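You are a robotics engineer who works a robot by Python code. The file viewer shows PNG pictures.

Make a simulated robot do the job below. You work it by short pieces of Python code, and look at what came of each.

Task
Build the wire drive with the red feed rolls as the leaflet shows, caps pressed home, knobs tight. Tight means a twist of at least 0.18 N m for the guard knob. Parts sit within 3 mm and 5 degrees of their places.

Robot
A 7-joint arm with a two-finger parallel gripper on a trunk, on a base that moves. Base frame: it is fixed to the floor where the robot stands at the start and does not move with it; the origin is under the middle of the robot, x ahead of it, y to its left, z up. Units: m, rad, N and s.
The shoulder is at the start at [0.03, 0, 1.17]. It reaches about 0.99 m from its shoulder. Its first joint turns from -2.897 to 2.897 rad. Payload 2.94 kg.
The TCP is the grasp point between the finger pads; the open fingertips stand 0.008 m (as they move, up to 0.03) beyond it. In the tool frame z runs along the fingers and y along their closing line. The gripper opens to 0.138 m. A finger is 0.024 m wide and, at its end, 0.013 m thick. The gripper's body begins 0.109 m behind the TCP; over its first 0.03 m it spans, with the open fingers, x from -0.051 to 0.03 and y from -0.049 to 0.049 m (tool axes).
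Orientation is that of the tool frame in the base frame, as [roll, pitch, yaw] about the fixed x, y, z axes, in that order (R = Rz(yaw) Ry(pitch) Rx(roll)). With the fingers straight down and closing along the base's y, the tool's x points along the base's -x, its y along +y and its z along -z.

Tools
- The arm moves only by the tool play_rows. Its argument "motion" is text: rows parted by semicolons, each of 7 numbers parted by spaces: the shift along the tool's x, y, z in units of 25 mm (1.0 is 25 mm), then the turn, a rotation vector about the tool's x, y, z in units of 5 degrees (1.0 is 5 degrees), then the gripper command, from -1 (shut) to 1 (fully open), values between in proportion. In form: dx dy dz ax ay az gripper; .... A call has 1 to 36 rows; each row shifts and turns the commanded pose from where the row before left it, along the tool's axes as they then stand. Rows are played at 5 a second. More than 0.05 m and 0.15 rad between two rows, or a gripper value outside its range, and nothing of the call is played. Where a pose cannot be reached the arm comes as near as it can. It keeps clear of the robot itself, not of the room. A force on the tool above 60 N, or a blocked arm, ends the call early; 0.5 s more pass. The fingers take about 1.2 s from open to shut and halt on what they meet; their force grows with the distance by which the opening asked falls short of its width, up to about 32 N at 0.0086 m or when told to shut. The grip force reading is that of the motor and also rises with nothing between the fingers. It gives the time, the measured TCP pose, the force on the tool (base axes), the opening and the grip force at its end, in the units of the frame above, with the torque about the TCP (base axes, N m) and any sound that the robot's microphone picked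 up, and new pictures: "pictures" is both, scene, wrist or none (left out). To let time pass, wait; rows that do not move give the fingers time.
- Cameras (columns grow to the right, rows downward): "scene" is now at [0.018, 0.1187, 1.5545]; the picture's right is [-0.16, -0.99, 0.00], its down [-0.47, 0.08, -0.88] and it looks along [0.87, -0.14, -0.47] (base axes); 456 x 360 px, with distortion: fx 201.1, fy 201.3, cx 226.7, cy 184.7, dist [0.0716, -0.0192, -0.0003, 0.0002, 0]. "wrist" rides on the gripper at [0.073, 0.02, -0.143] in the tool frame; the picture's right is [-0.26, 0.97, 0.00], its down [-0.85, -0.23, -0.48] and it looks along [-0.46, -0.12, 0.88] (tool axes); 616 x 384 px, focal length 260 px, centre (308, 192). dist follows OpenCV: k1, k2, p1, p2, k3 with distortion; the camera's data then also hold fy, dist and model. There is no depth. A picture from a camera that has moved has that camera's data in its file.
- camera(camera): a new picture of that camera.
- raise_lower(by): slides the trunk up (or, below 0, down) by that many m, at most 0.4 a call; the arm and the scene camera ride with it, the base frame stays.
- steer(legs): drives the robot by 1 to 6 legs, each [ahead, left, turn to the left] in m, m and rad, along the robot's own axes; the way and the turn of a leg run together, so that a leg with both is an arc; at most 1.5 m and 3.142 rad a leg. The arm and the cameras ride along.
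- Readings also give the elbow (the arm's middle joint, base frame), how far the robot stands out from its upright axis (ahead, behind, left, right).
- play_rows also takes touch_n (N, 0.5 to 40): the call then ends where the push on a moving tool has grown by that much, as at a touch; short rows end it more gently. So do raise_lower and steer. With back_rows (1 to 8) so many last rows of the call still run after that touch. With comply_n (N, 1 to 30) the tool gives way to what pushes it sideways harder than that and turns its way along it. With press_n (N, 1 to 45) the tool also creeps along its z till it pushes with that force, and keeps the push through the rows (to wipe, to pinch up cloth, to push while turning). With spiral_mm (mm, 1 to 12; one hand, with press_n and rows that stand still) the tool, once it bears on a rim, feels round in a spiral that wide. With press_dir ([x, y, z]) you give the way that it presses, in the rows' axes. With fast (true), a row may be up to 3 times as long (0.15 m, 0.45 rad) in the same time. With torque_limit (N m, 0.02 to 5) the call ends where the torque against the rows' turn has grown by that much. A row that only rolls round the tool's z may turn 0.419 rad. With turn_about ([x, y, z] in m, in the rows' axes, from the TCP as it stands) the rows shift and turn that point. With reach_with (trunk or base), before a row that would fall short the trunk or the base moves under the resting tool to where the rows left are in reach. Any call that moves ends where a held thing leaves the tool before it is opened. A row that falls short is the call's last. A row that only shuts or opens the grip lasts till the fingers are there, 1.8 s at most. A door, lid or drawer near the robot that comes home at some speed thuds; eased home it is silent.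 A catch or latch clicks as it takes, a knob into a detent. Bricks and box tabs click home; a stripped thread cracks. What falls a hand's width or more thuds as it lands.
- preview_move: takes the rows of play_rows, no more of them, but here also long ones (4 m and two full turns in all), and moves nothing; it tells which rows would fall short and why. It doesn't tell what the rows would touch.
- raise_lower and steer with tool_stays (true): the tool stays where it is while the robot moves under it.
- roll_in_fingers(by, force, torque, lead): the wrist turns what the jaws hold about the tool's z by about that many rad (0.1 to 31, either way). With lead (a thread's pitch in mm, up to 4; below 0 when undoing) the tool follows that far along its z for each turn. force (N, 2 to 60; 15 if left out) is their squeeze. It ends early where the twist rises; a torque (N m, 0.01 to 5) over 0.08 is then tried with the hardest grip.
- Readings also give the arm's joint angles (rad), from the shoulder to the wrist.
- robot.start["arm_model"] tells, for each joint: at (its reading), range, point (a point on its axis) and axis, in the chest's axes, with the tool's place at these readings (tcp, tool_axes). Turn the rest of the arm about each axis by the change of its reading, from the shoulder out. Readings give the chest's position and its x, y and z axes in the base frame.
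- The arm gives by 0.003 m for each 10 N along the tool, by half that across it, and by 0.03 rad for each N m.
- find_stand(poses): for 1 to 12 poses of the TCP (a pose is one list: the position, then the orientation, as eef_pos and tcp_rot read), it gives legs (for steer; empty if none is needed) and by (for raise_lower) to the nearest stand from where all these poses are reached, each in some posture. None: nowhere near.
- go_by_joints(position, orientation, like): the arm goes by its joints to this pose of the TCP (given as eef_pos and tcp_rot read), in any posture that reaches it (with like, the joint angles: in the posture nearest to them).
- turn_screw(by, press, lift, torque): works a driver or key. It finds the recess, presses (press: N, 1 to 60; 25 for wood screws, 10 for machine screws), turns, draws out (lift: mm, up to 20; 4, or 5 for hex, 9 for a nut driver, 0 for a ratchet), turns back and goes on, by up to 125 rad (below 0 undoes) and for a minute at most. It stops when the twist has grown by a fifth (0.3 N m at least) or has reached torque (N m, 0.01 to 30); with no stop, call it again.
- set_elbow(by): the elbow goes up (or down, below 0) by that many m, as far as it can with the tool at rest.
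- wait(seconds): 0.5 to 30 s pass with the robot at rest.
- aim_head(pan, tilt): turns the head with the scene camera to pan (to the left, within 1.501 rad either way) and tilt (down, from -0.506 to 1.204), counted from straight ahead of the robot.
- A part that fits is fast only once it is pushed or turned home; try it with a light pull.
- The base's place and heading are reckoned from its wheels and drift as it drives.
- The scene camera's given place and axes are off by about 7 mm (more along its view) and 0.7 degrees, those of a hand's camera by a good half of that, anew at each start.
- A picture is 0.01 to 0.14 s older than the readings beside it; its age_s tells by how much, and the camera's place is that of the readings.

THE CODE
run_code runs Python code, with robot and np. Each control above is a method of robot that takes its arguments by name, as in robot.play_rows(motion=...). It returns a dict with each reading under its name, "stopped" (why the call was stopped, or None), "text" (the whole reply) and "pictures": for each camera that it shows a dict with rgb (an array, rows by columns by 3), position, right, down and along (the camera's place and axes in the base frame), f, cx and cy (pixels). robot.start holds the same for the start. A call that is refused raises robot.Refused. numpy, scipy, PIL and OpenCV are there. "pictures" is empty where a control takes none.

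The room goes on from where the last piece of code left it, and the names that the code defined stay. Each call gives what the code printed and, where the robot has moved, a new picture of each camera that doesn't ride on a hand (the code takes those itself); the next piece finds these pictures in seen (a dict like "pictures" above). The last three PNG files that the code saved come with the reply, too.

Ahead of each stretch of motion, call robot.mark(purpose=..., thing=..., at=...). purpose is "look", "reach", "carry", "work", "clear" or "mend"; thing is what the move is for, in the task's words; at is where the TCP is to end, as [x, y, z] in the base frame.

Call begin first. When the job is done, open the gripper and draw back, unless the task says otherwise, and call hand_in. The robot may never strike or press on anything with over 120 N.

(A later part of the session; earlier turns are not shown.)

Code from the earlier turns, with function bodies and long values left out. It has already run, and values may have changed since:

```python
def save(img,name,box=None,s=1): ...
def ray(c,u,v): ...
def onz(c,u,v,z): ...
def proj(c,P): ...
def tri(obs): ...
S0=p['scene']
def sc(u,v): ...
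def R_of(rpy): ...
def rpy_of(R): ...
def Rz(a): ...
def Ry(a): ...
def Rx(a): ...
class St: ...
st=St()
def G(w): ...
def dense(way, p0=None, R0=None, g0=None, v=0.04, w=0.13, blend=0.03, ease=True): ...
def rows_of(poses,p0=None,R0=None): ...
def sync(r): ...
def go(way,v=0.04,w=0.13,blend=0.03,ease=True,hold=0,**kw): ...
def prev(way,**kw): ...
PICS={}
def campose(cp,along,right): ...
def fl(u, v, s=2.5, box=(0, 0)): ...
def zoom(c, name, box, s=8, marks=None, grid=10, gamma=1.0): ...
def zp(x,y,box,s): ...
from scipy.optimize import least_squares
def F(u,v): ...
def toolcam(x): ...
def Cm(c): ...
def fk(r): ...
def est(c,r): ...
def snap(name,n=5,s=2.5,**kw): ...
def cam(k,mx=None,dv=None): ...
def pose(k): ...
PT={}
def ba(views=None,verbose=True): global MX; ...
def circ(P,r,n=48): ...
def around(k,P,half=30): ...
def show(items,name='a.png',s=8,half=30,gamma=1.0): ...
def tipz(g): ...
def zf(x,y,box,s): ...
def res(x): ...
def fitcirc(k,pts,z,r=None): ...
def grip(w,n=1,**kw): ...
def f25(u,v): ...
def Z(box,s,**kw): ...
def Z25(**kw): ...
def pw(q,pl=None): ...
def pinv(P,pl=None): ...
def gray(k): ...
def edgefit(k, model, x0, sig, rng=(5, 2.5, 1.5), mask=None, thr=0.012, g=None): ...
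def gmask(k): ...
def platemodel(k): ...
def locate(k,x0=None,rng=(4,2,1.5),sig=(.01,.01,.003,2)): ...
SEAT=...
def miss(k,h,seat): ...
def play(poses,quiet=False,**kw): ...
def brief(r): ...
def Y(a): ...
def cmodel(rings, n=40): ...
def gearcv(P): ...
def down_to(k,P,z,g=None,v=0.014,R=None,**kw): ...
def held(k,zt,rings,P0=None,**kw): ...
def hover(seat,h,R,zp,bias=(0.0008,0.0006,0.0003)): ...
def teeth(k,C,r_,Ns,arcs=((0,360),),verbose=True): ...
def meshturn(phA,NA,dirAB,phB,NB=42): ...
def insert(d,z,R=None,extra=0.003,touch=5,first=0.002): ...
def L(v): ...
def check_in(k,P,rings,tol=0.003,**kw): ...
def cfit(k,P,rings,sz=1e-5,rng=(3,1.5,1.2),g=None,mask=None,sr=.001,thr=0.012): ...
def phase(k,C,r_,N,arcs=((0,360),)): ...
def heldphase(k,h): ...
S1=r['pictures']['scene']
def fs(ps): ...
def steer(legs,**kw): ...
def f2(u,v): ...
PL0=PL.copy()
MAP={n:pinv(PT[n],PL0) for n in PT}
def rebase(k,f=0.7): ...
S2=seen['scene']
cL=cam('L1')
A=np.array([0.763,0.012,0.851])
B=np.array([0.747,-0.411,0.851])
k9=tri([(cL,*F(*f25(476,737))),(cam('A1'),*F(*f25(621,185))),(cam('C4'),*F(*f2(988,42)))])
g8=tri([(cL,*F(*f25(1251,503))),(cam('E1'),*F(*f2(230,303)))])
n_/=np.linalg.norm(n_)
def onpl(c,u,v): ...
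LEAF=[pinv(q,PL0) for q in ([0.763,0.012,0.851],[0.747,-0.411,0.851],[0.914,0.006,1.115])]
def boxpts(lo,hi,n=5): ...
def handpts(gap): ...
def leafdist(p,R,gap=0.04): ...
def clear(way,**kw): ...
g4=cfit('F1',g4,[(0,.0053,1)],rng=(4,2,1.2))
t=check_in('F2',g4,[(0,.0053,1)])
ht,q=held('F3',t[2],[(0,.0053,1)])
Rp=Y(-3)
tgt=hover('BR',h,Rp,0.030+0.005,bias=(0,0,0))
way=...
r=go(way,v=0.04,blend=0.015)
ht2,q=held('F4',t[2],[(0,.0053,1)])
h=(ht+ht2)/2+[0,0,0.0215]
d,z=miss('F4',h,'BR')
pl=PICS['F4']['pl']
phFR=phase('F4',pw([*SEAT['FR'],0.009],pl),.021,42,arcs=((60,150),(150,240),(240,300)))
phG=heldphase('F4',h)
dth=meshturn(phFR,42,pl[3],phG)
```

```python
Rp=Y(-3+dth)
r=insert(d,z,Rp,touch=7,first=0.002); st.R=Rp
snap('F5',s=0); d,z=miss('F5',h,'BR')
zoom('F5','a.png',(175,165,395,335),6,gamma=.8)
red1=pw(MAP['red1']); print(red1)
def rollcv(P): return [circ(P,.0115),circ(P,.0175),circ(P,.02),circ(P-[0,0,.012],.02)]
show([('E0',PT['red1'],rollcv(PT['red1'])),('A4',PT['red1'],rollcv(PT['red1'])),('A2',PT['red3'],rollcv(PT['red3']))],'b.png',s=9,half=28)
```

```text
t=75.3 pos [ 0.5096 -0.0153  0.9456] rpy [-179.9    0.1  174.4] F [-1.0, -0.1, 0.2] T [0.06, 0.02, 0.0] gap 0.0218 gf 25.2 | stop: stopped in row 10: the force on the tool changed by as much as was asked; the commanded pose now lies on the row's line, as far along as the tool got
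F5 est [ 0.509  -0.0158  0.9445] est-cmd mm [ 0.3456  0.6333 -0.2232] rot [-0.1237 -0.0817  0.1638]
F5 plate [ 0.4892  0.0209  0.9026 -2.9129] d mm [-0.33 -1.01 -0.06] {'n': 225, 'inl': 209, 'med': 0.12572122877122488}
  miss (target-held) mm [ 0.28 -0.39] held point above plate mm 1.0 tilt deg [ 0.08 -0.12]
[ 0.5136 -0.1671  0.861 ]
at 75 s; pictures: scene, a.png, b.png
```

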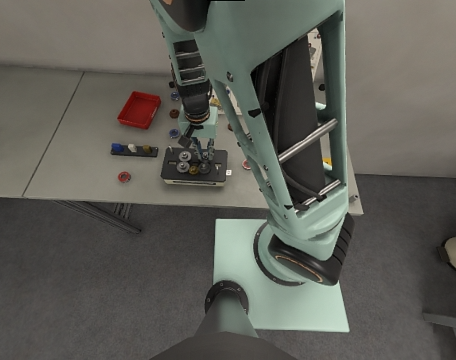

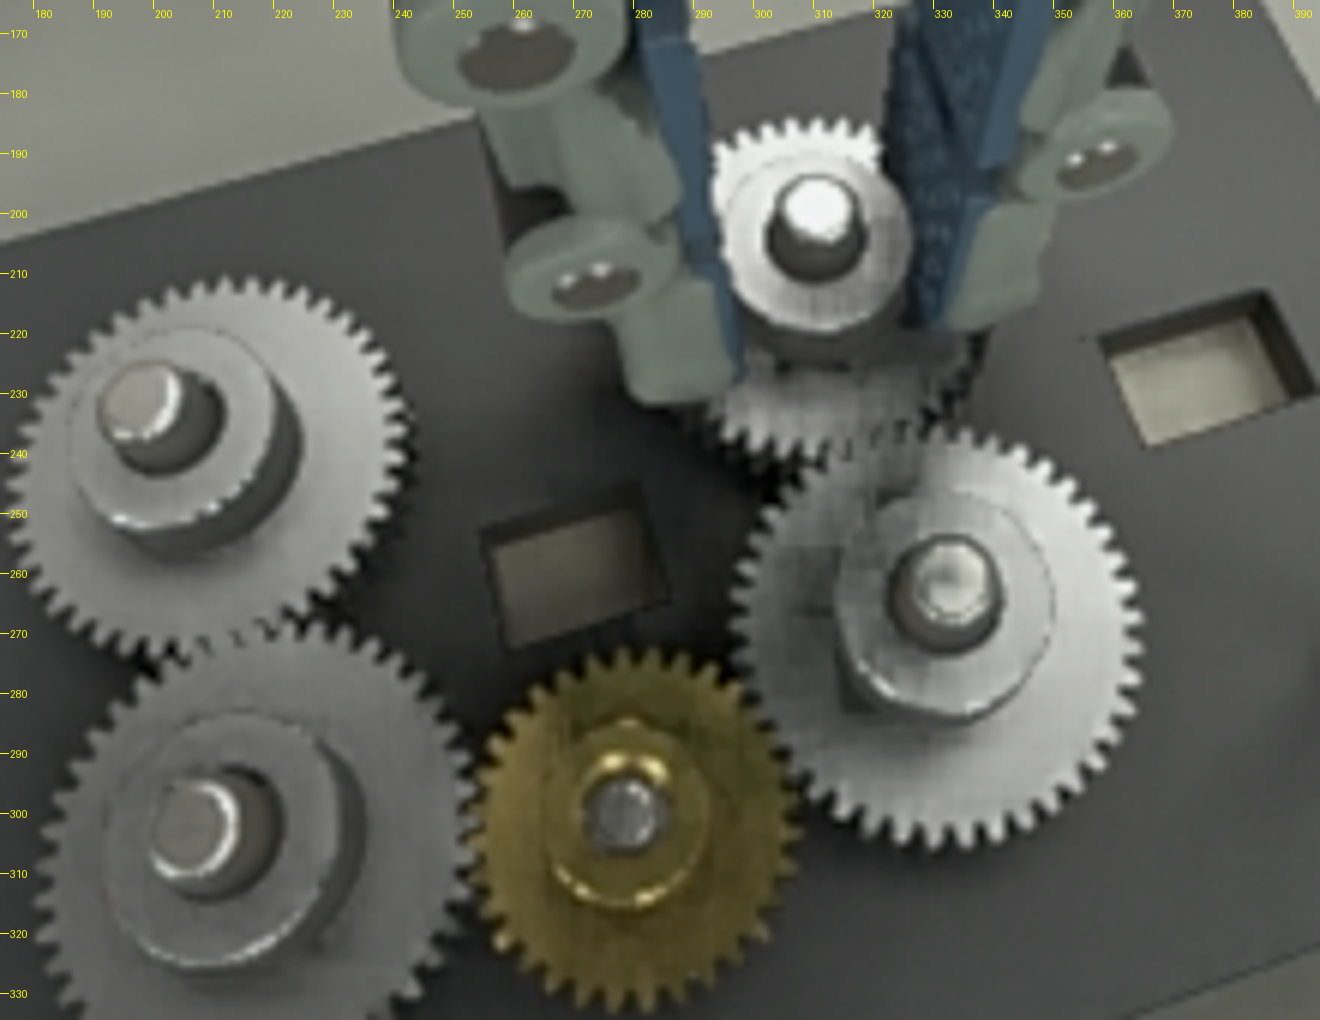

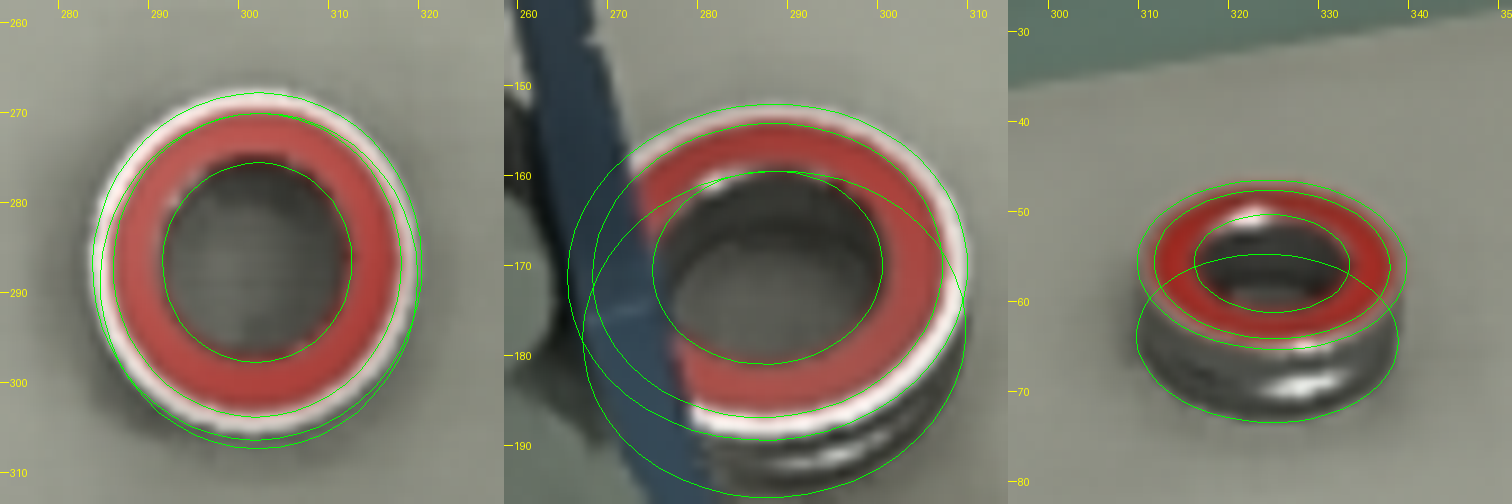

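```python
def sym(k,a,b):
    c=cam('tool'); s=least_squares(lambda x:np.concatenate([proj(c,x)[0]-F(*a),proj(c,x*[1,-1,1])[0]-F(*b)]),[0.012,0.02,0]); return s.x,np.abs(s.fun).max()
print(sym('F5',zf(597,289,(175,165),6),zf(1098,164,(175,165),6)))
print(sym('A3',zf(292,683,(230,130),8),zf(1080,490,(230,130),8)),sym('A3',zf(163,383,(230,130),8),zf(1236,145,(230,130),8)))
for x_ in (0.012,0.014):
    o,d_=ray(cam('tool'),*F(*zf(170,655,(230,130),8))); print('lower knuckle outer',o+d_*(x_-o[0])/d_[0])
    o,d_=ray(cam('tool'),*F(*zf(8,355,(230,130),8))); print('upper knuckle outer',o+d_*(x_-o[0])/d_[0])
    o,d_=ray(cam('tool'),*F(*zf(360,815,(230,130),8))); print('tip outer',o+d_*(x_-o[0])/d_[0])
```

```text
(array([ 0.0129,  0.0244, -0.0074]), np.float64(0.30230915173024187))
(array([ 0.0127,  0.0289, -0.0064]), np.float64(0.12926224210909254)) (array([ 0.0125,  0.0302, -0.0458]), np.float64(0.02902833164120011))
lower knuckle outer [ 0.012   0.0359 -0.0135]
upper knuckle outer [ 0.012   0.037  -0.0505]
tip outer [0.012  0.0273 0.0232]
lower knuckle outer [ 0.014   0.0355 -0.0175]
upper knuckle outer [ 0.014   0.0365 -0.0533]
tip outer [0.014  0.0272 0.018 ]
at 75 s; pictures: none, as the robot has not moved
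```

```python
def redimg(k):
    a=PICS[k]['rgb'].astype(float); return np.clip((a[...,0]-(a[...,1]+a[...,2])/2)/(a.mean(2)+20),0,1.5)*0.5
ROLL=[(0,.0175,-1)]
def rfit(k,P,**kw): return cfit(k,P,ROLL,g=redimg(k),sr=.0005,**kw)
PL=np.array([0.4893,0.0214,0.9027,-2.92])
robot.mark(purpose='clear',thing='grey gear',at=L(st.p+[0,0,.055]))
r=grip(0.030)
P=pw(MAP['red1']); P[2]=0.8605
robot.mark(purpose='reach',thing='red feed roll',at=L([*P[:2],0.88]))
r=go([(st.p+[0,0,0.055],None,None),([P[0],P[1]+0.01,0.995],Y(-25),G(0.054)),([P[0],P[1],0.92],Y(-30),None)],v=0.036,blend=0.02)
snap('G1',s=0)
P=rfit('G1',P,rng=(4,2,1.2))
show([('G1',P,rollcv(P))],s=7,half=55)
```

```text
t=75.9 pos [ 0.5097 -0.0153  0.9456] rpy [-179.9    0.1  174.4] F [-0.2, 0.0, 0.6] T [-0.02, -0.01, 0.01] gap 0.03 gf 0.1 | stop: None
   >> mean force: [-0.34, -0.2, -0.3]
t=78.3 pos [ 0.5136 -0.1654  0.9178] rpy [-179.9    0.3  150.1] F [1.2, 0.7, 0.9] T [0.01, 0.0, 0.02] gap 0.0542 gf 0.0 | stop: None
G1 est [ 0.5136 -0.166   0.9179] est-cmd mm [ 0.3766  1.629  -2.0837] rot [-0.2822 -0.1388  0.1486]
G1 circle [ 0.5137 -0.1675  0.8605 -0.0002] {'n': 40, 'inl': 40, 'med': 0.04369921754971449}
at 78 s; pictures: scene, a.png
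```

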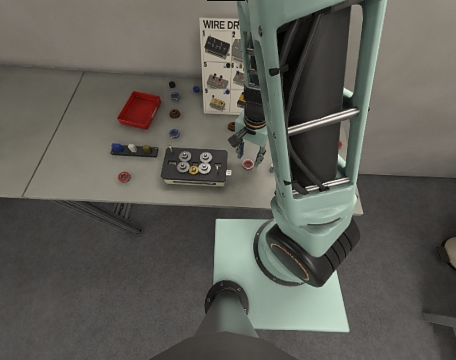

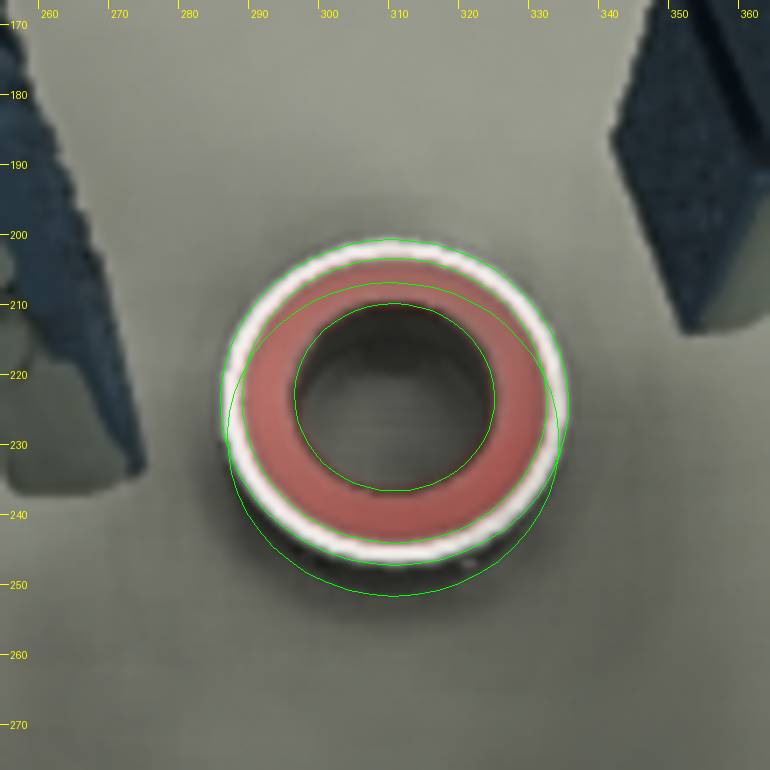

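```python
def pick_roll(k,P):
    r=down_to(k,P,0.8805)
    snap(k+'a',s=0); t=check_in(k+'a',P,ROLL,g=redimg(k+'a'),sr=.0005)
    assert st.fit['inl']>=22 and np.abs(t[:2]).max()<0.004
    r=grip(0.032); assert abs(r['finger_gap']-0.040)<0.003
    snap(k+'b',s=0); ht,q=held(k+'b',t[2],ROLL,g=redimg(k+'b'),sr=.0005); rebase(k+'b')
    return ht
ht=pick_roll('G1',P); h=ht+[0,0,0.012]
Rp=Y(-50); tgt=hover('FR',h,Rp,0.022+0.005,bias=(0,0,0))
robot.mark(purpose='carry',thing='red feed roll',at=L([tgt[0],tgt[1],0.944]))
r=go([(st.p+[0,0,0.105],Y(-34),None),([0.49,-0.08,1.005],Y(-44),None),([tgt[0],tgt[1]-.003,1.0],Rp,None),(tgt,Rp,None)],v=0.032,blend=0.012)
snap('G2',s=2)
ht2,q=held('G2',ht[2],ROLL,g=redimg('G2'),sr=.0005); h=ht2+[0,0,0.012]
d,z=miss('G2',h,'FR')
```

```text
t=79.5 pos [ 0.5128 -0.1664  0.8822] rpy [-179.7    0.3  150.1] F [0.0, 0.5, -0.7] T [-0.01, 0.02, -0.02] gap 0.0542 gf 0.0 | stop: None
G1a est [ 0.5127 -0.1672  0.8819] est-cmd mm [-0.5603  2.014  -0.6381] rot [-0.3625 -0.0807  0.1762]
G1a circle [ 0.5134 -0.1679  0.8605 -0.0001] {'n': 40, 'inl': 40, 'med': 0.043522512367356034}
  in tool [-0.0008 -0.0002  0.0215]
t=80.8 pos [ 0.5128 -0.1663  0.8824] rpy [-180.     0.2  150.1] F [0.2, 0.1, 0.5] T [0.0, -0.03, 0.0] gap 0.0395 gf 24.5 | stop: None
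   >> mean force: [0.1, -0.16, 0.66]
G1b est [ 0.513  -0.1669  0.8819] est-cmd mm [-0.2801  2.2391 -0.6975] rot [-0.0764 -0.1194  0.1617]
_t circle [ 0.0007 -0.     -0.0215 -0.0002] {'n': 40, 'inl': 40, 'med': 0.05307254578012523}
  held in tool [-0.0007 -0.      0.0215]
t=83.5 pos [ 0.4676 -0.0144  0.9634] rpy [179.9   0.1 129.9] F [0.0, -0.4, -0.3] T [0.01, 0.01, 0.02] gap 0.0395 gf 24.8 | stop: None
G2 est [ 0.4677 -0.0145  0.9631] est-cmd mm [ 1.5755 -1.5094 -0.0417] rot [ 0.079  -0.1774 -0.1019]
_t circle [ 0.0007  0.     -0.0215 -0.0002] {'n': 40, 'inl': 40, 'med': 0.05286711888228707}
  held in tool [-0.0007  0.      0.0215]
G2 plate [ 0.4887  0.0203  0.9025 -2.8886] d mm [-0.55 -1.09 -0.16] {'n': 189, 'inl': 177, 'med': 0.10668536539783728}
  miss (target-held) mm [-2.26  0.38] held point above plate mm 27.1 tilt deg [0.18 0.08]
at 83 s; pictures: scene, G2.png
```

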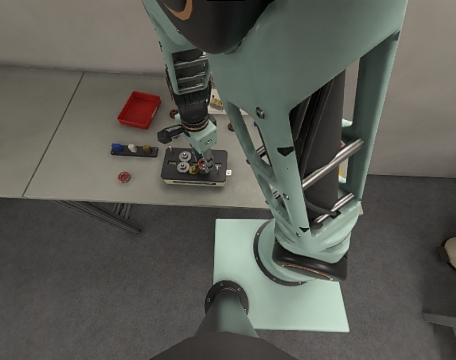

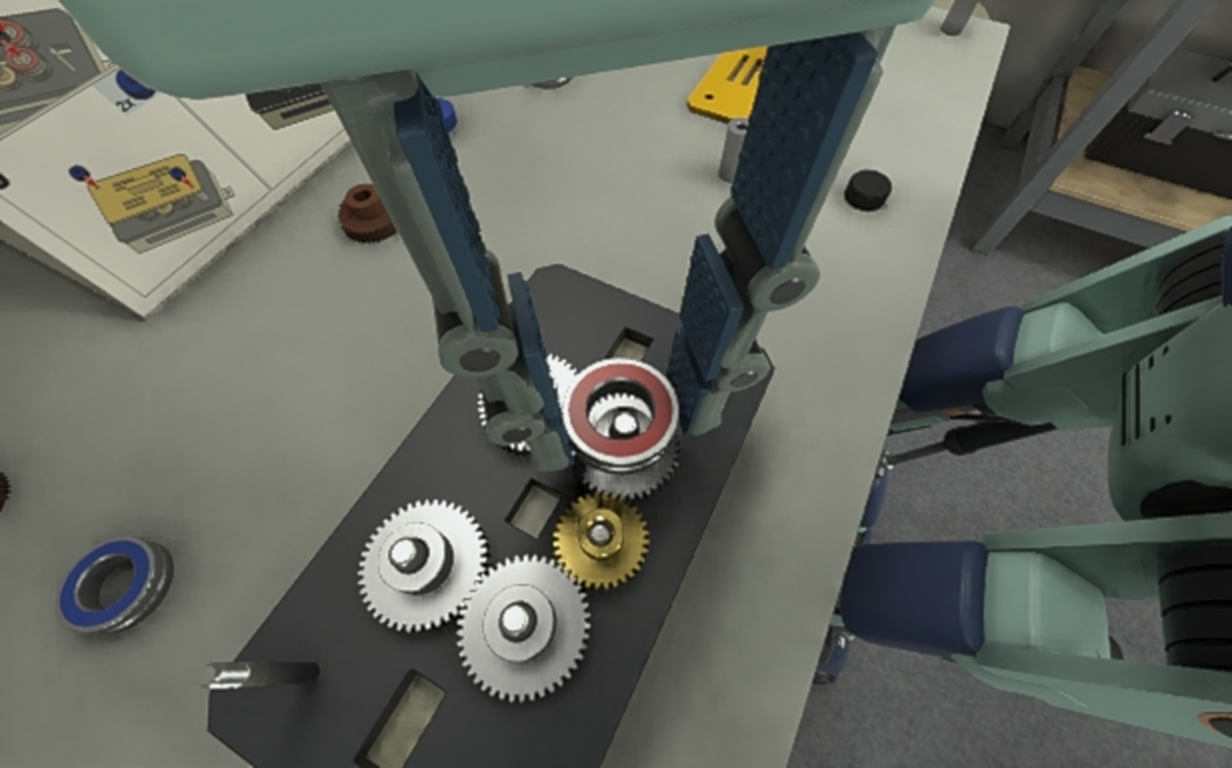

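```python
r=insert(d,z-0.0095,None,touch=7,first=0.002)
snap('G3',s=2); d,z=miss('G3',h,'FR')
zoom('G3','a.png',(215,145,405,295),6,gamma=.8)
```

```text
t=84.6 pos [ 0.4648 -0.0132  0.9594] rpy [179.9   0.1 129.9] F [0.4, 0.5, 0.8] T [0.02, 0.0, 0.0] gap 0.0395 gf 25.7 | stop: stopped in row 3: the force on the tool changed by as much as was asked; the commanded pose now lies on the row's line, as far along as the tool got
G3 est [ 0.4642 -0.0137  0.9581] est-cmd mm [ 0.4113 -1.0588 -0.5626] rot [ 0.088  -0.1143 -0.047 ]
G3 plate [ 0.4891  0.021   0.9026 -2.8514] d mm [-0.22 -0.36 -0.15] {'n': 186, 'inl': 173, 'med': 0.09689352853785775}
  miss (target-held) mm [1.56 0.26] held point above plate mm 22.1 tilt deg [0.11 0.09]
at 85 s; pictures: scene, G3.png, a.png
```

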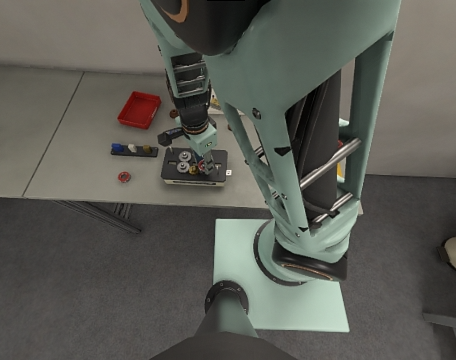

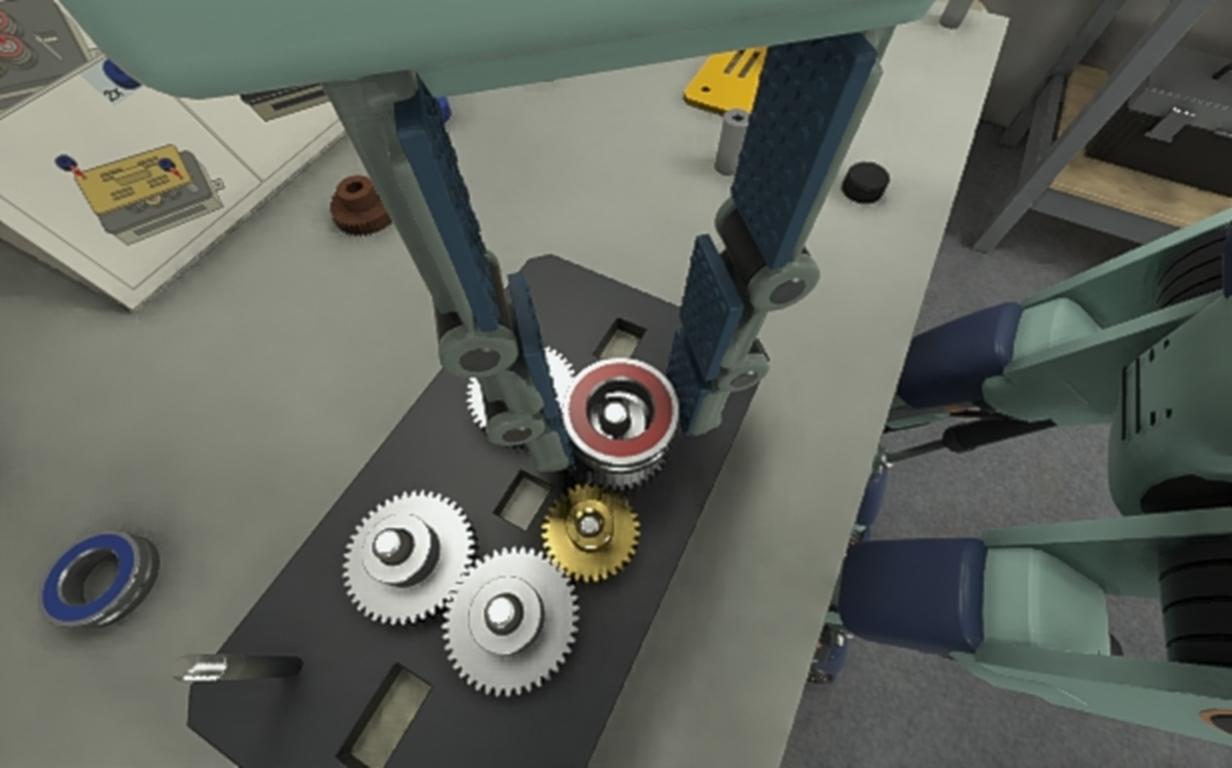

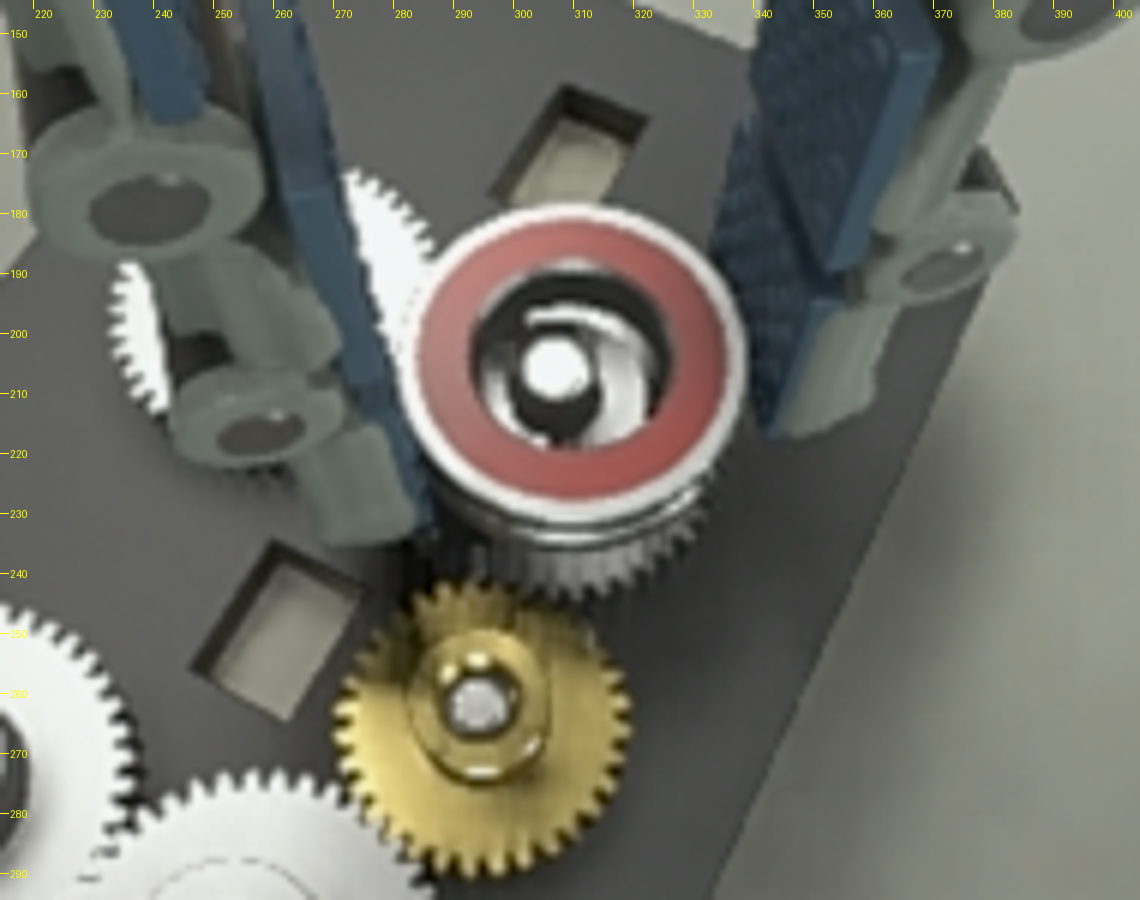

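```python
r=insert(d*0.8,z-0.0095,None,touch=7,first=-0.0003)
snap('G4',s=0); d,z=miss('G4',h,'FR')
zoom('G4','a.png',(215,145,405,295),5,gamma=.8)
```

```text
t=86.4 pos [ 0.4654 -0.0124  0.9469] rpy [179.9   0.1 129.9] F [0.6, 1.0, 0.7] T [-0.01, 0.01, -0.01] gap 0.0395 gf 24.7 | stop: stopped in row 5: the force on the tool changed by as much as was asked; the commanded pose now lies on the row's line, as far along as the tool got
G4 est [ 0.4659 -0.0128  0.9462] est-cmd mm [ 0.8726 -0.4005 -0.2988] rot [ 0.0635 -0.1016 -0.0524]
G4 plate [ 0.4888  0.0211  0.9023 -2.8315] d mm [-0.47 -0.26 -0.36] {'n': 195, 'inl': 185, 'med': 0.1077928575122835}
  miss (target-held) mm [-0.38 -0.5 ] held point above plate mm 10.5 tilt deg [0.1  0.06]
at 86 s; pictures: scene, a.png
```

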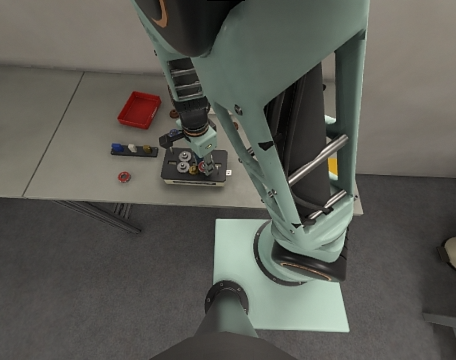

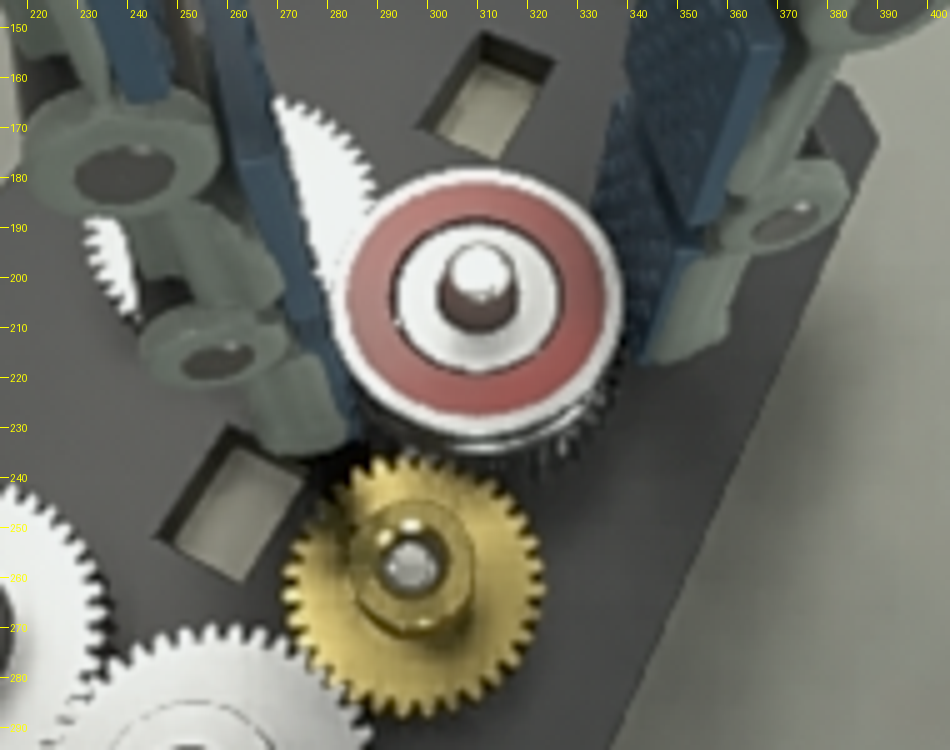

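```python
def release(w,thing,up=0.055):
    robot.mark(purpose='clear',thing=thing,at=L(st.p+[0,0,up])); return grip(w,quiet=True)
release(0.047,'red feed roll')
P=pw(MAP['red4']); P[2]=0.8605
robot.mark(purpose='reach',thing='red feed roll',at=L([*P[:2],0.88]))
r=go([(st.p+[0,0,0.06],None,None),([P[0],P[1]-0.015,0.995],Y(18),G(0.054)),([P[0],P[1],0.92],Y(25),None)],v=0.04,blend=0.02)
snap('H1',s=2)
P=rfit('H1',P,rng=(5,2,1.2))
show([('H1',P,rollcv(P))],s=5,half=55)
```

```text
t=90.3 pos [0.46   0.2765 0.9216] rpy [ 180.     0.2 -155.2] F [-0.2, 0.6, -0.1] T [-0.01, -0.01, 0.03] gap 0.0527 gf 0.1 | stop: None
H1 est [0.46   0.2764 0.9209] est-cmd mm [1.2587 0.1897 0.9268] rot [ 0.0202 -0.1396 -0.1591]
H1 circle [ 0.46    0.2784  0.8605 -0.0001] {'n': 40, 'inl': 40, 'med': 0.04263247259104068}
at 90 s; pictures: scene, H1.png, a.png
```

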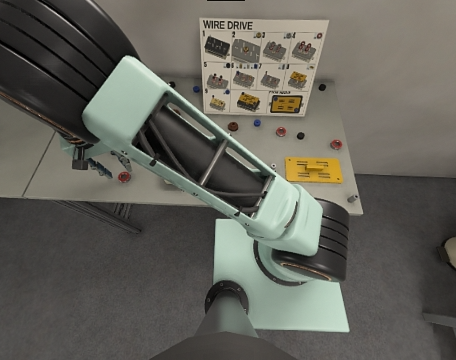

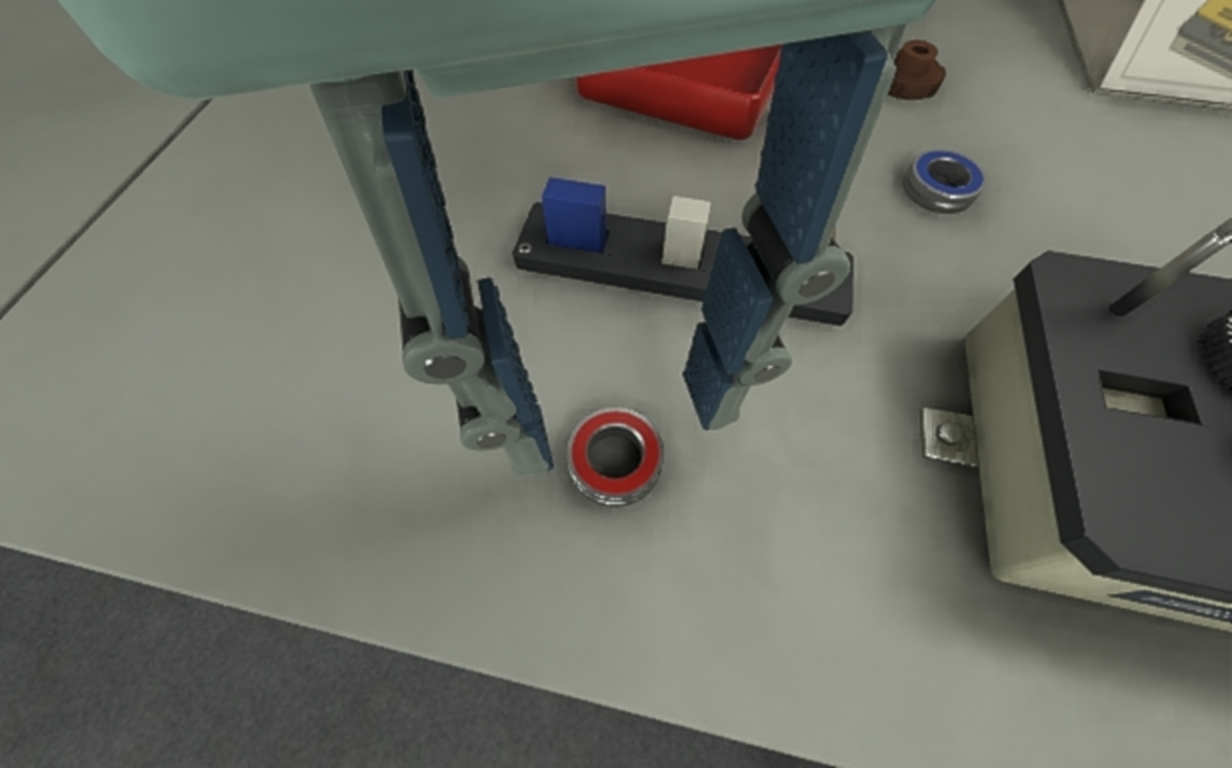

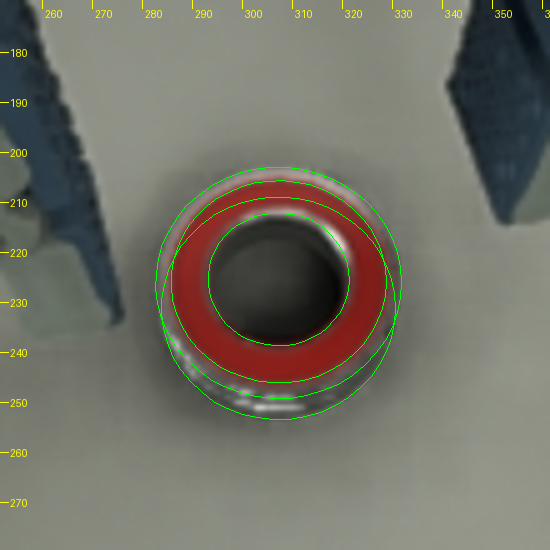

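```python
def approach(k,h,seat,entry,gapz=0.003):
    # picture, correct while sinking to just above the entry, picture again
    d,z=miss(k,h,seat); dz=z-entry-gapz
    go([(st.p+d*0.85-[0,0,dz*0.4],None,None),(st.p+d*0.85-[0,0,dz],None,None)],v=0.006,blend=0,ease=False,quiet=True)
    snap(k+'c',s=0); return miss(k+'c',h,seat)
def place_roll(k,ht,seat):
    snap(k,s=0); ht2,q=held(k,ht[2],ROLL,g=redimg(k),sr=.0005); h=ht2+[0,0,0.012]
    assert st.fit['inl']>=25 and np.abs(ht2-ht).max()<0.002
    d,z=approach(k,h,seat,0.022)
    r=insert(d*0.7,z-0.010,None,touch=7,first=0.001)
    snap(k+'d',s=0); d,z=miss(k+'d',h,seat)
    zoom(k+'d','a.png',(175,125,445,325),4,gamma=.8)
    return h,d,z
ht=pick_roll('H1',P); h=ht+[0,0,0.012]
Rp=Y(32); tgt=hover('FL',h,Rp,0.022+0.018,bias=(0,0,0))
robot.mark(purpose='carry',thing='red feed roll',at=L([tgt[0],tgt[1],0.945]))
r=go([(st.p+[0,-0.005,0.115],Y(27),None),([tgt[0],tgt[1]+.005,1.005],Rp,None),(tgt,Rp,None)],v=0.036,blend=0.014)
h,d,z=place_roll('H2',ht,'FL')
```

```text
t=91.7 pos [0.4611 0.2777 0.8812] rpy [-180.     0.1 -155.3] F [0.6, -0.6, 0.1] T [0.03, 0.0, 0.01] gap 0.0527 gf 0.1 | stop: None
H1a est [0.4602 0.2775 0.8801] est-cmd mm [ 1.4354 -0.7442  0.487 ] rot [ 0.0499 -0.1039 -0.2767]
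H1a circle [0.4598 0.2781 0.8605 0.    ] {'n': 40, 'inl': 40, 'med': 0.0521385883785428}
  in tool [0.0001 0.0007 0.0196]
t=92.6 pos [0.4612 0.2776 0.8813] rpy [-180.     0.1 -155.3] F [0.0, -0.3, 0.3] T [0.0, 0.0, 0.0] gap 0.0395 gf 25.4 | stop: None
   >> mean force: [-0.04, -0.19, 0.04]
H1b est [0.4603 0.2772 0.8802] est-cmd mm [ 1.5941 -0.9542  0.5793] rot [ 0.0191 -0.1071 -0.2886]
_t circle [-0.0004 -0.     -0.0196 -0.    ] {'n': 40, 'inl': 40, 'med': 0.0628036134948004}
  held in tool [ 0.0004 -0.      0.0196]
t=95.3 pos [0.4723 0.0573 0.9734] rpy [-179.8   -0.1 -148.1] F [0.0, -0.2, 0.0] T [-0.01, 0.01, -0.01] gap 0.0395 gf 24.9 | stop: None
H2 est [0.4711 0.057  0.9729] est-cmd mm [ 0.6155 -1.652  -1.3988] rot [-0.2297  0.0573 -0.1534]
_t circle [-0.0004 -0.0001 -0.0196 -0.    ] {'n': 40, 'inl': 40, 'med': 0.0803240186234144}
  held in tool [ 0.0004 -0.0001  0.0196]
H2 plate [ 0.4895  0.0211  0.9029 -2.872 ] d mm [ 0.17 -0.26  0.22] {'n': 224, 'inl': 210, 'med': 0.18371135234545805}
  miss (target-held) mm [-0.42  1.57] held point above plate mm 38.4 tilt deg [-0.06 -0.23]
H2c est [0.4706 0.06   0.9612] est-cmd mm [0.5024 0.0257 0.3055] rot [-0.2516  0.0896 -0.1529]
H2c plate [ 0.489   0.0215  0.9032 -2.9139] d mm [-0.31  0.14  0.45] {'n': 223, 'inl': 171, 'med': 0.13350219814066816}
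  miss (target-held) mm [-0.38 -1.01] held point above plate mm 26.5 tilt deg [-0.09 -0.25]
t=97.9 pos [0.4719 0.0603 0.9456] rpy [-179.9   -0.2 -148.2] F [-0.4, -0.4, 0.0] T [0.02, 0.0, -0.01] gap 0.0395 gf 24.8 | stop: stopped in row 5: the force on the tool changed by as much as was asked; the commanded pose now lies on the row's line, as far along as the tool got
H2d est [0.4712 0.0595 0.9446] est-cmd mm [ 1.4218  0.2644 -0.3062] rot [-0.2055  0.0775 -0.1337]
H2d plate [ 0.4899  0.0215  0.9025 -2.9079] d mm [ 0.6   0.15 -0.22] {'n': 184, 'inl': 173, 'med': 0.10783399303425477}
  miss (target-held) mm [-0.14 -0.56] held point above plate mm 10.5 tilt deg [-0.08 -0.21]
at 98 s; pictures: scene, a.png
```

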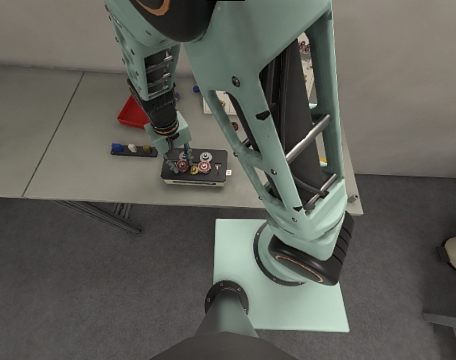

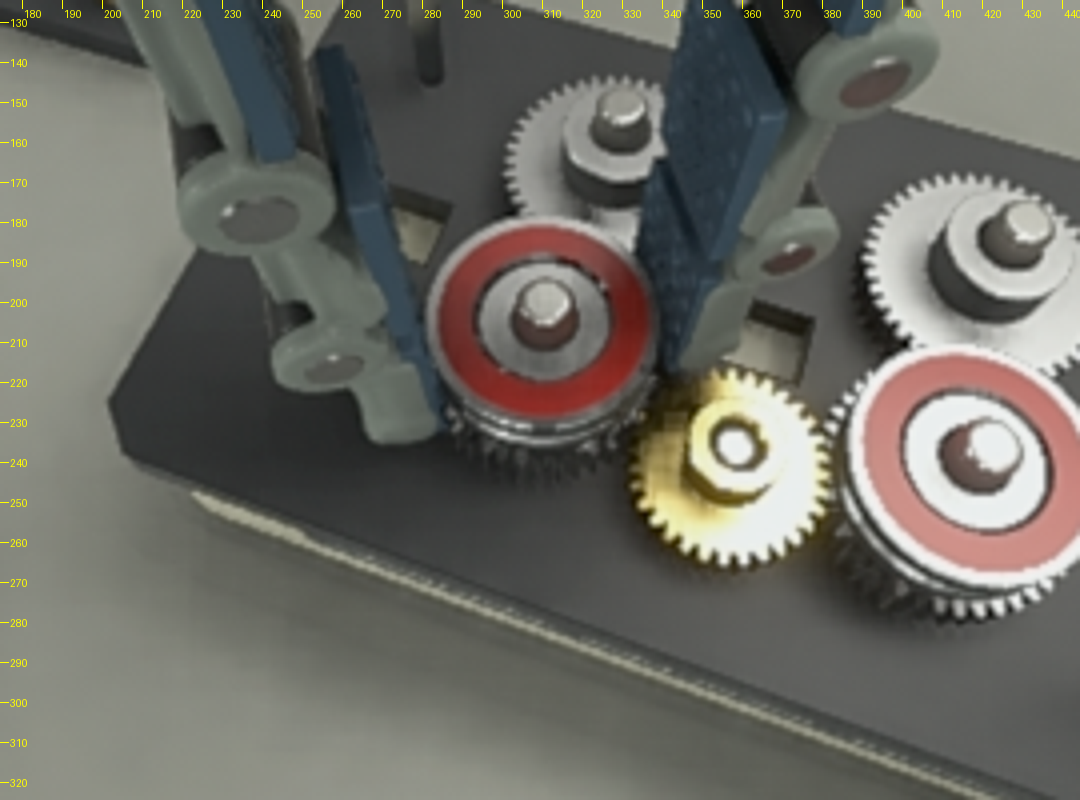

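```python
def approach(k,h,seat,entry,gapz=0.003,gain=0.6):
    d,z=miss(k,h,seat); dz=z-entry-gapz
    go([(st.p+d*gain-[0,0,dz*0.4],None,None),(st.p+d*gain-[0,0,dz],None,None)],v=0.006,blend=0,ease=False,quiet=True)
    snap(k+'c',s=0); return miss(k+'c',h,seat)
release(0.047,'red feed roll')
P=np.array([0.6674,-0.3075,0.8605])
robot.mark(purpose='reach',thing='red feed roll',at=L([*P[:2],0.88]))
way=[(st.p+[0,0,0.06],None,None),([P[0]-0.01,P[1]+0.015,0.99],Y(0),G(0.054)),([P[0],P[1],0.92],Y(-3),None)]
assert clear(way)>0.02
r=go(way,v=0.04,blend=0.02)
snap('I1',s=0)
P=rfit('I1',P,rng=(5,2,1.2))
show([('I1',P,rollcv(P))],s=4,half=75)
```

```text
leaflet clearance min 0.080 end 0.080
t=102.2 pos [ 0.6693 -0.3081  0.9201] rpy [-180.    -0.2  176.9] F [0.6, 0.0, -0.9] T [0.01, 0.01, 0.0] gap 0.0539 gf 0.0 | stop: None
I1 est [ 0.6685 -0.3081  0.9194] est-cmd mm [ 1.0791 -0.5501 -0.5616] rot [ 0.0517  0.1592 -0.0319]
I1 circle [ 0.6653 -0.3066  0.8605 -0.0001] {'n': 40, 'inl': 40, 'med': 0.0314868702598535}
at 102 s; pictures: scene, a.png
```

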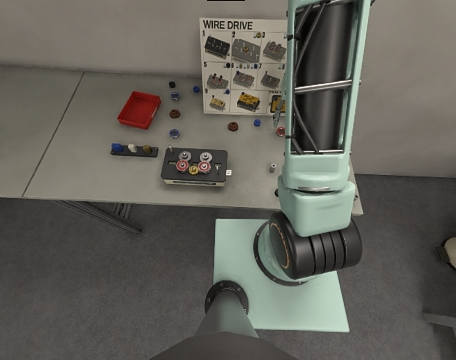

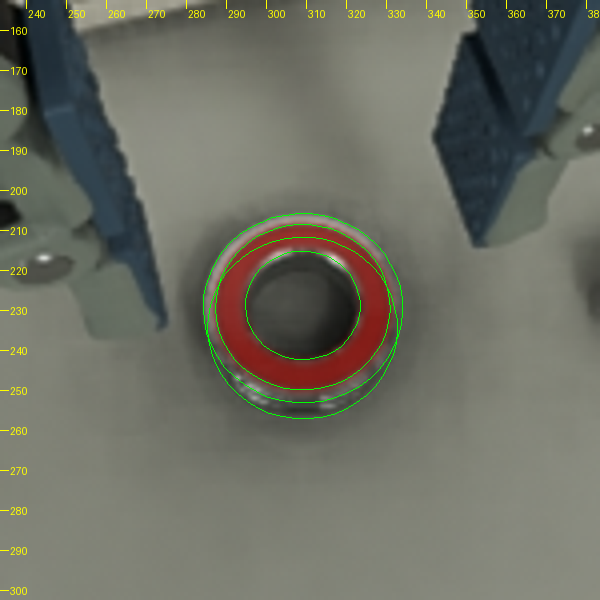

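```python
ht=pick_roll('I1',P); h=ht+[0,0,0.012]
Rp=Y(12); tgt=hover('BL',h,Rp,0.022+0.018,bias=(0,0,0))
robot.mark(purpose='carry',thing='red feed roll',at=L([tgt[0],tgt[1],0.945]))
r=go([(st.p+[-0.004,0.008,0.09],Y(-2),None),([0.57,-0.1,1.0],Y(6),None),([tgt[0]+.002,tgt[1]-.005,1.0],Rp,None),(tgt,Rp,None)],v=0.038,blend=0.014)
h,d,z=place_roll('I2',ht,'BL')
```

```text
t=103.3 pos [ 0.6656 -0.306   0.8807] rpy [-180.    -0.3  176.9] F [-0.1, 0.0, -0.5] T [-0.03, -0.01, -0.04] gap 0.0539 gf 0.1 | stop: None
I1a est [ 0.6654 -0.3061  0.8796] est-cmd mm [ 1.2102 -0.0088 -1.4157] rot [ 0.0314  0.1762 -0.0604]
I1a circle [ 0.6661 -0.3066  0.8605 -0.    ] {'n': 40, 'inl': 40, 'med': 0.05544242962134981}
  in tool [-0.0008 -0.0005  0.0191]
t=104.4 pos [ 0.6649 -0.305   0.8818] rpy [-180.    -0.2  176.9] F [-0.2, -0.1, -0.2] T [0.01, -0.02, -0.01] gap 0.039 gf 25.1 | stop: None
   >> mean force: [-0.22, -0.25, 0.45]
I1b est [ 0.6648 -0.3058  0.881 ] est-cmd mm [ 0.627   0.2384 -0.0233] rot [-0.0146  0.1464 -0.0777]
_t circle [ 0.0002  0.0002 -0.0191 -0.0002] {'n': 40, 'inl': 40, 'med': 0.054582260534116966}
  held in tool [-0.0002  0.0002  0.0191]
t=107.8 pos [0.5129 0.0577 0.975 ] rpy [ 179.9    0.  -167.9] F [0.6, 0.3, -1.0] T [0.04, 0.03, 0.01] gap 0.039 gf 24.9 | stop: None
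I2 est [0.5125 0.0565 0.9741] est-cmd mm [0.5726 0.4842 0.301 ] rot [0.1529 0.0787 0.0264]
_t circle [ 0.0002  0.0002 -0.0191 -0.0002] {'n': 40, 'inl': 40, 'med': 0.05715133678449917}
  held in tool [-0.0002  0.0002  0.0191]
I2 plate [ 0.4894  0.0212  0.9029 -2.8786] d mm [ 0.12 -0.17  0.24] {'n': 250, 'inl': 216, 'med': 0.20310766451744788}
  miss (target-held) mm [-0.44 -0.68] held point above plate mm 40.1 tilt deg [-0.08  0.15]
I2c est [0.5117 0.0559 0.9578] est-cmd mm [-0.0306  0.3169 -1.0077] rot [0.1766 0.0247 0.0554]
I2c plate [ 0.4889  0.021   0.9024 -2.9664] d mm [-0.37 -0.43 -0.3 ] {'n': 252, 'inl': 227, 'med': 0.12901595557488207}
  miss (target-held) mm [-0.03 -0.41] held point above plate mm 24.2 tilt deg [-0.02  0.18]
t=110.6 pos [0.5115 0.055  0.9467] rpy [ 179.7    0.1 -167.9] F [-0.1, 1.4, 0.2] T [0.05, 0.02, -0.01] gap 0.039 gf 25.2 | stop: stopped in row 5: the force on the tool changed by as much as was asked; the commanded pose now lies on the row's line, as far along as the tool got
I2d est [0.511  0.0548 0.9462] est-cmd mm [-0.6588 -0.5065  0.0917] rot [ 0.2461 -0.0119  0.0701]
I2d plate [ 0.4892  0.0207  0.903  -2.9248] d mm [-0.14 -0.73  0.34] {'n': 261, 'inl': 241, 'med': 0.12428485678536219}
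  miss (target-held) mm [0.8  0.38] held point above plate mm 12.1 tilt deg [0.01 0.25]
at 111 s; pictures: scene, a.png
```

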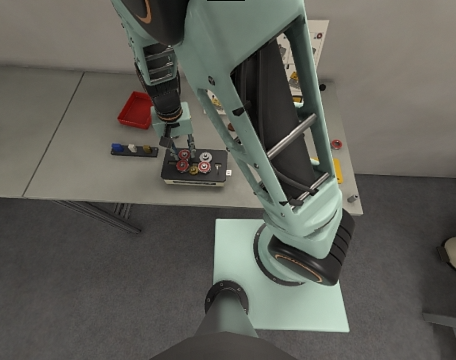

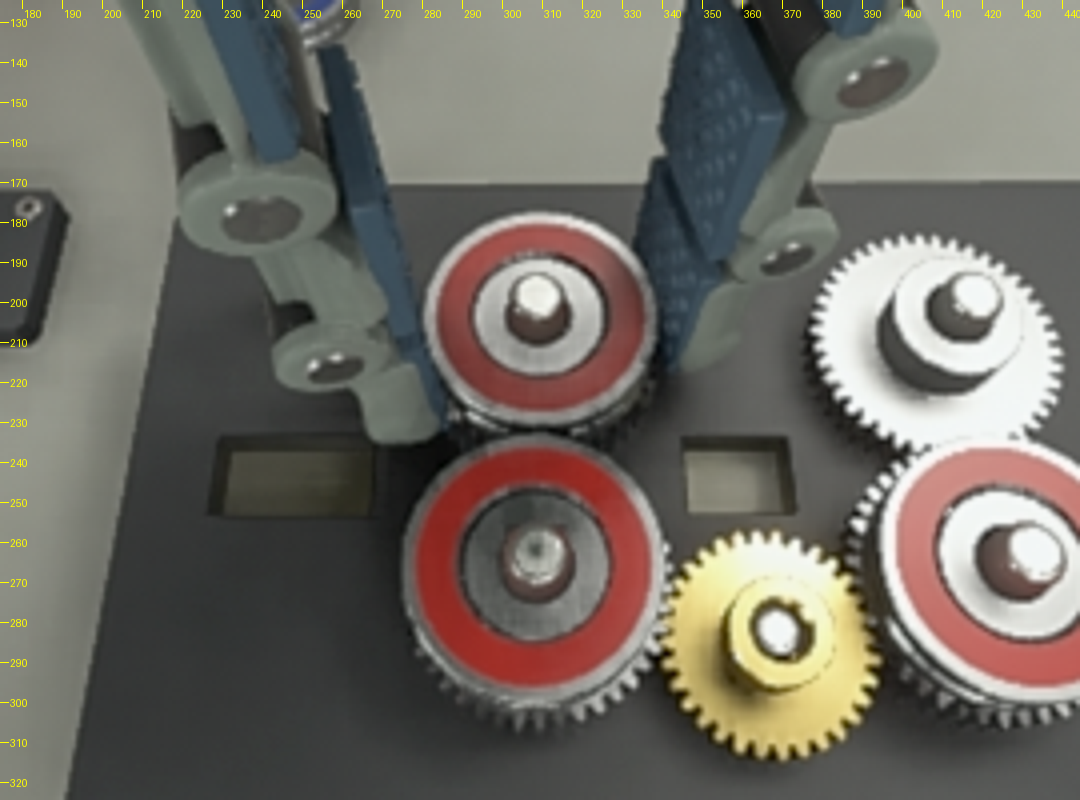

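```python
def pick_roll(k,P):
    r=down_to(k,P,0.8805)
    snap(k+'a',s=0); t=check_in(k+'a',P,ROLL,g=redimg(k+'a'),sr=.0005)
    assert st.fit['inl']>=22 and np.abs(t[:2]).max()<0.004
    r=grip(0.032); assert abs(r['finger_gap']-0.040)<0.003
    snap(k+'b',s=0); ht,q=held(k+'b',pose(k+'b')[0][2]-P[2],ROLL,g=redimg(k+'b'),sr=.0005); rebase(k+'b')
    return ht
release(0.047,'red feed roll')
P=np.array([0.6024,-0.5090,0.8605])
robot.mark(purpose='reach',thing='red feed roll',at=L([*P[:2],0.88]))
way=[(st.p+[0,0,0.06],None,None),([P[0]-0.003,P[1]+0.02,0.985],Y(-10),G(0.054)),([P[0],P[1],0.92],Y(-12),None)]
r=go(way,v=0.044,blend=0.02)
snap('J1',s=2)
P=rfit('J1',P,rng=(5,2,1.2))
```

```text
t=115.0 pos [ 0.6048 -0.5082  0.9219] rpy [179.9  -0.1 168.4] F [0.0, -0.7, -0.3] T [-0.01, 0.02, 0.01] gap 0.053 gf 0.0 | stop: None
J1 est [ 0.6043 -0.5087  0.9203] est-cmd mm [1.9419 0.2939 0.3147] rot [0.1462 0.0862 0.4472]
J1 circle [ 0.6026 -0.5089  0.8605 -0.0001] {'n': 40, 'inl': 40, 'med': 0.04091463113128099}
at 115 s; pictures: scene, J1.png
```

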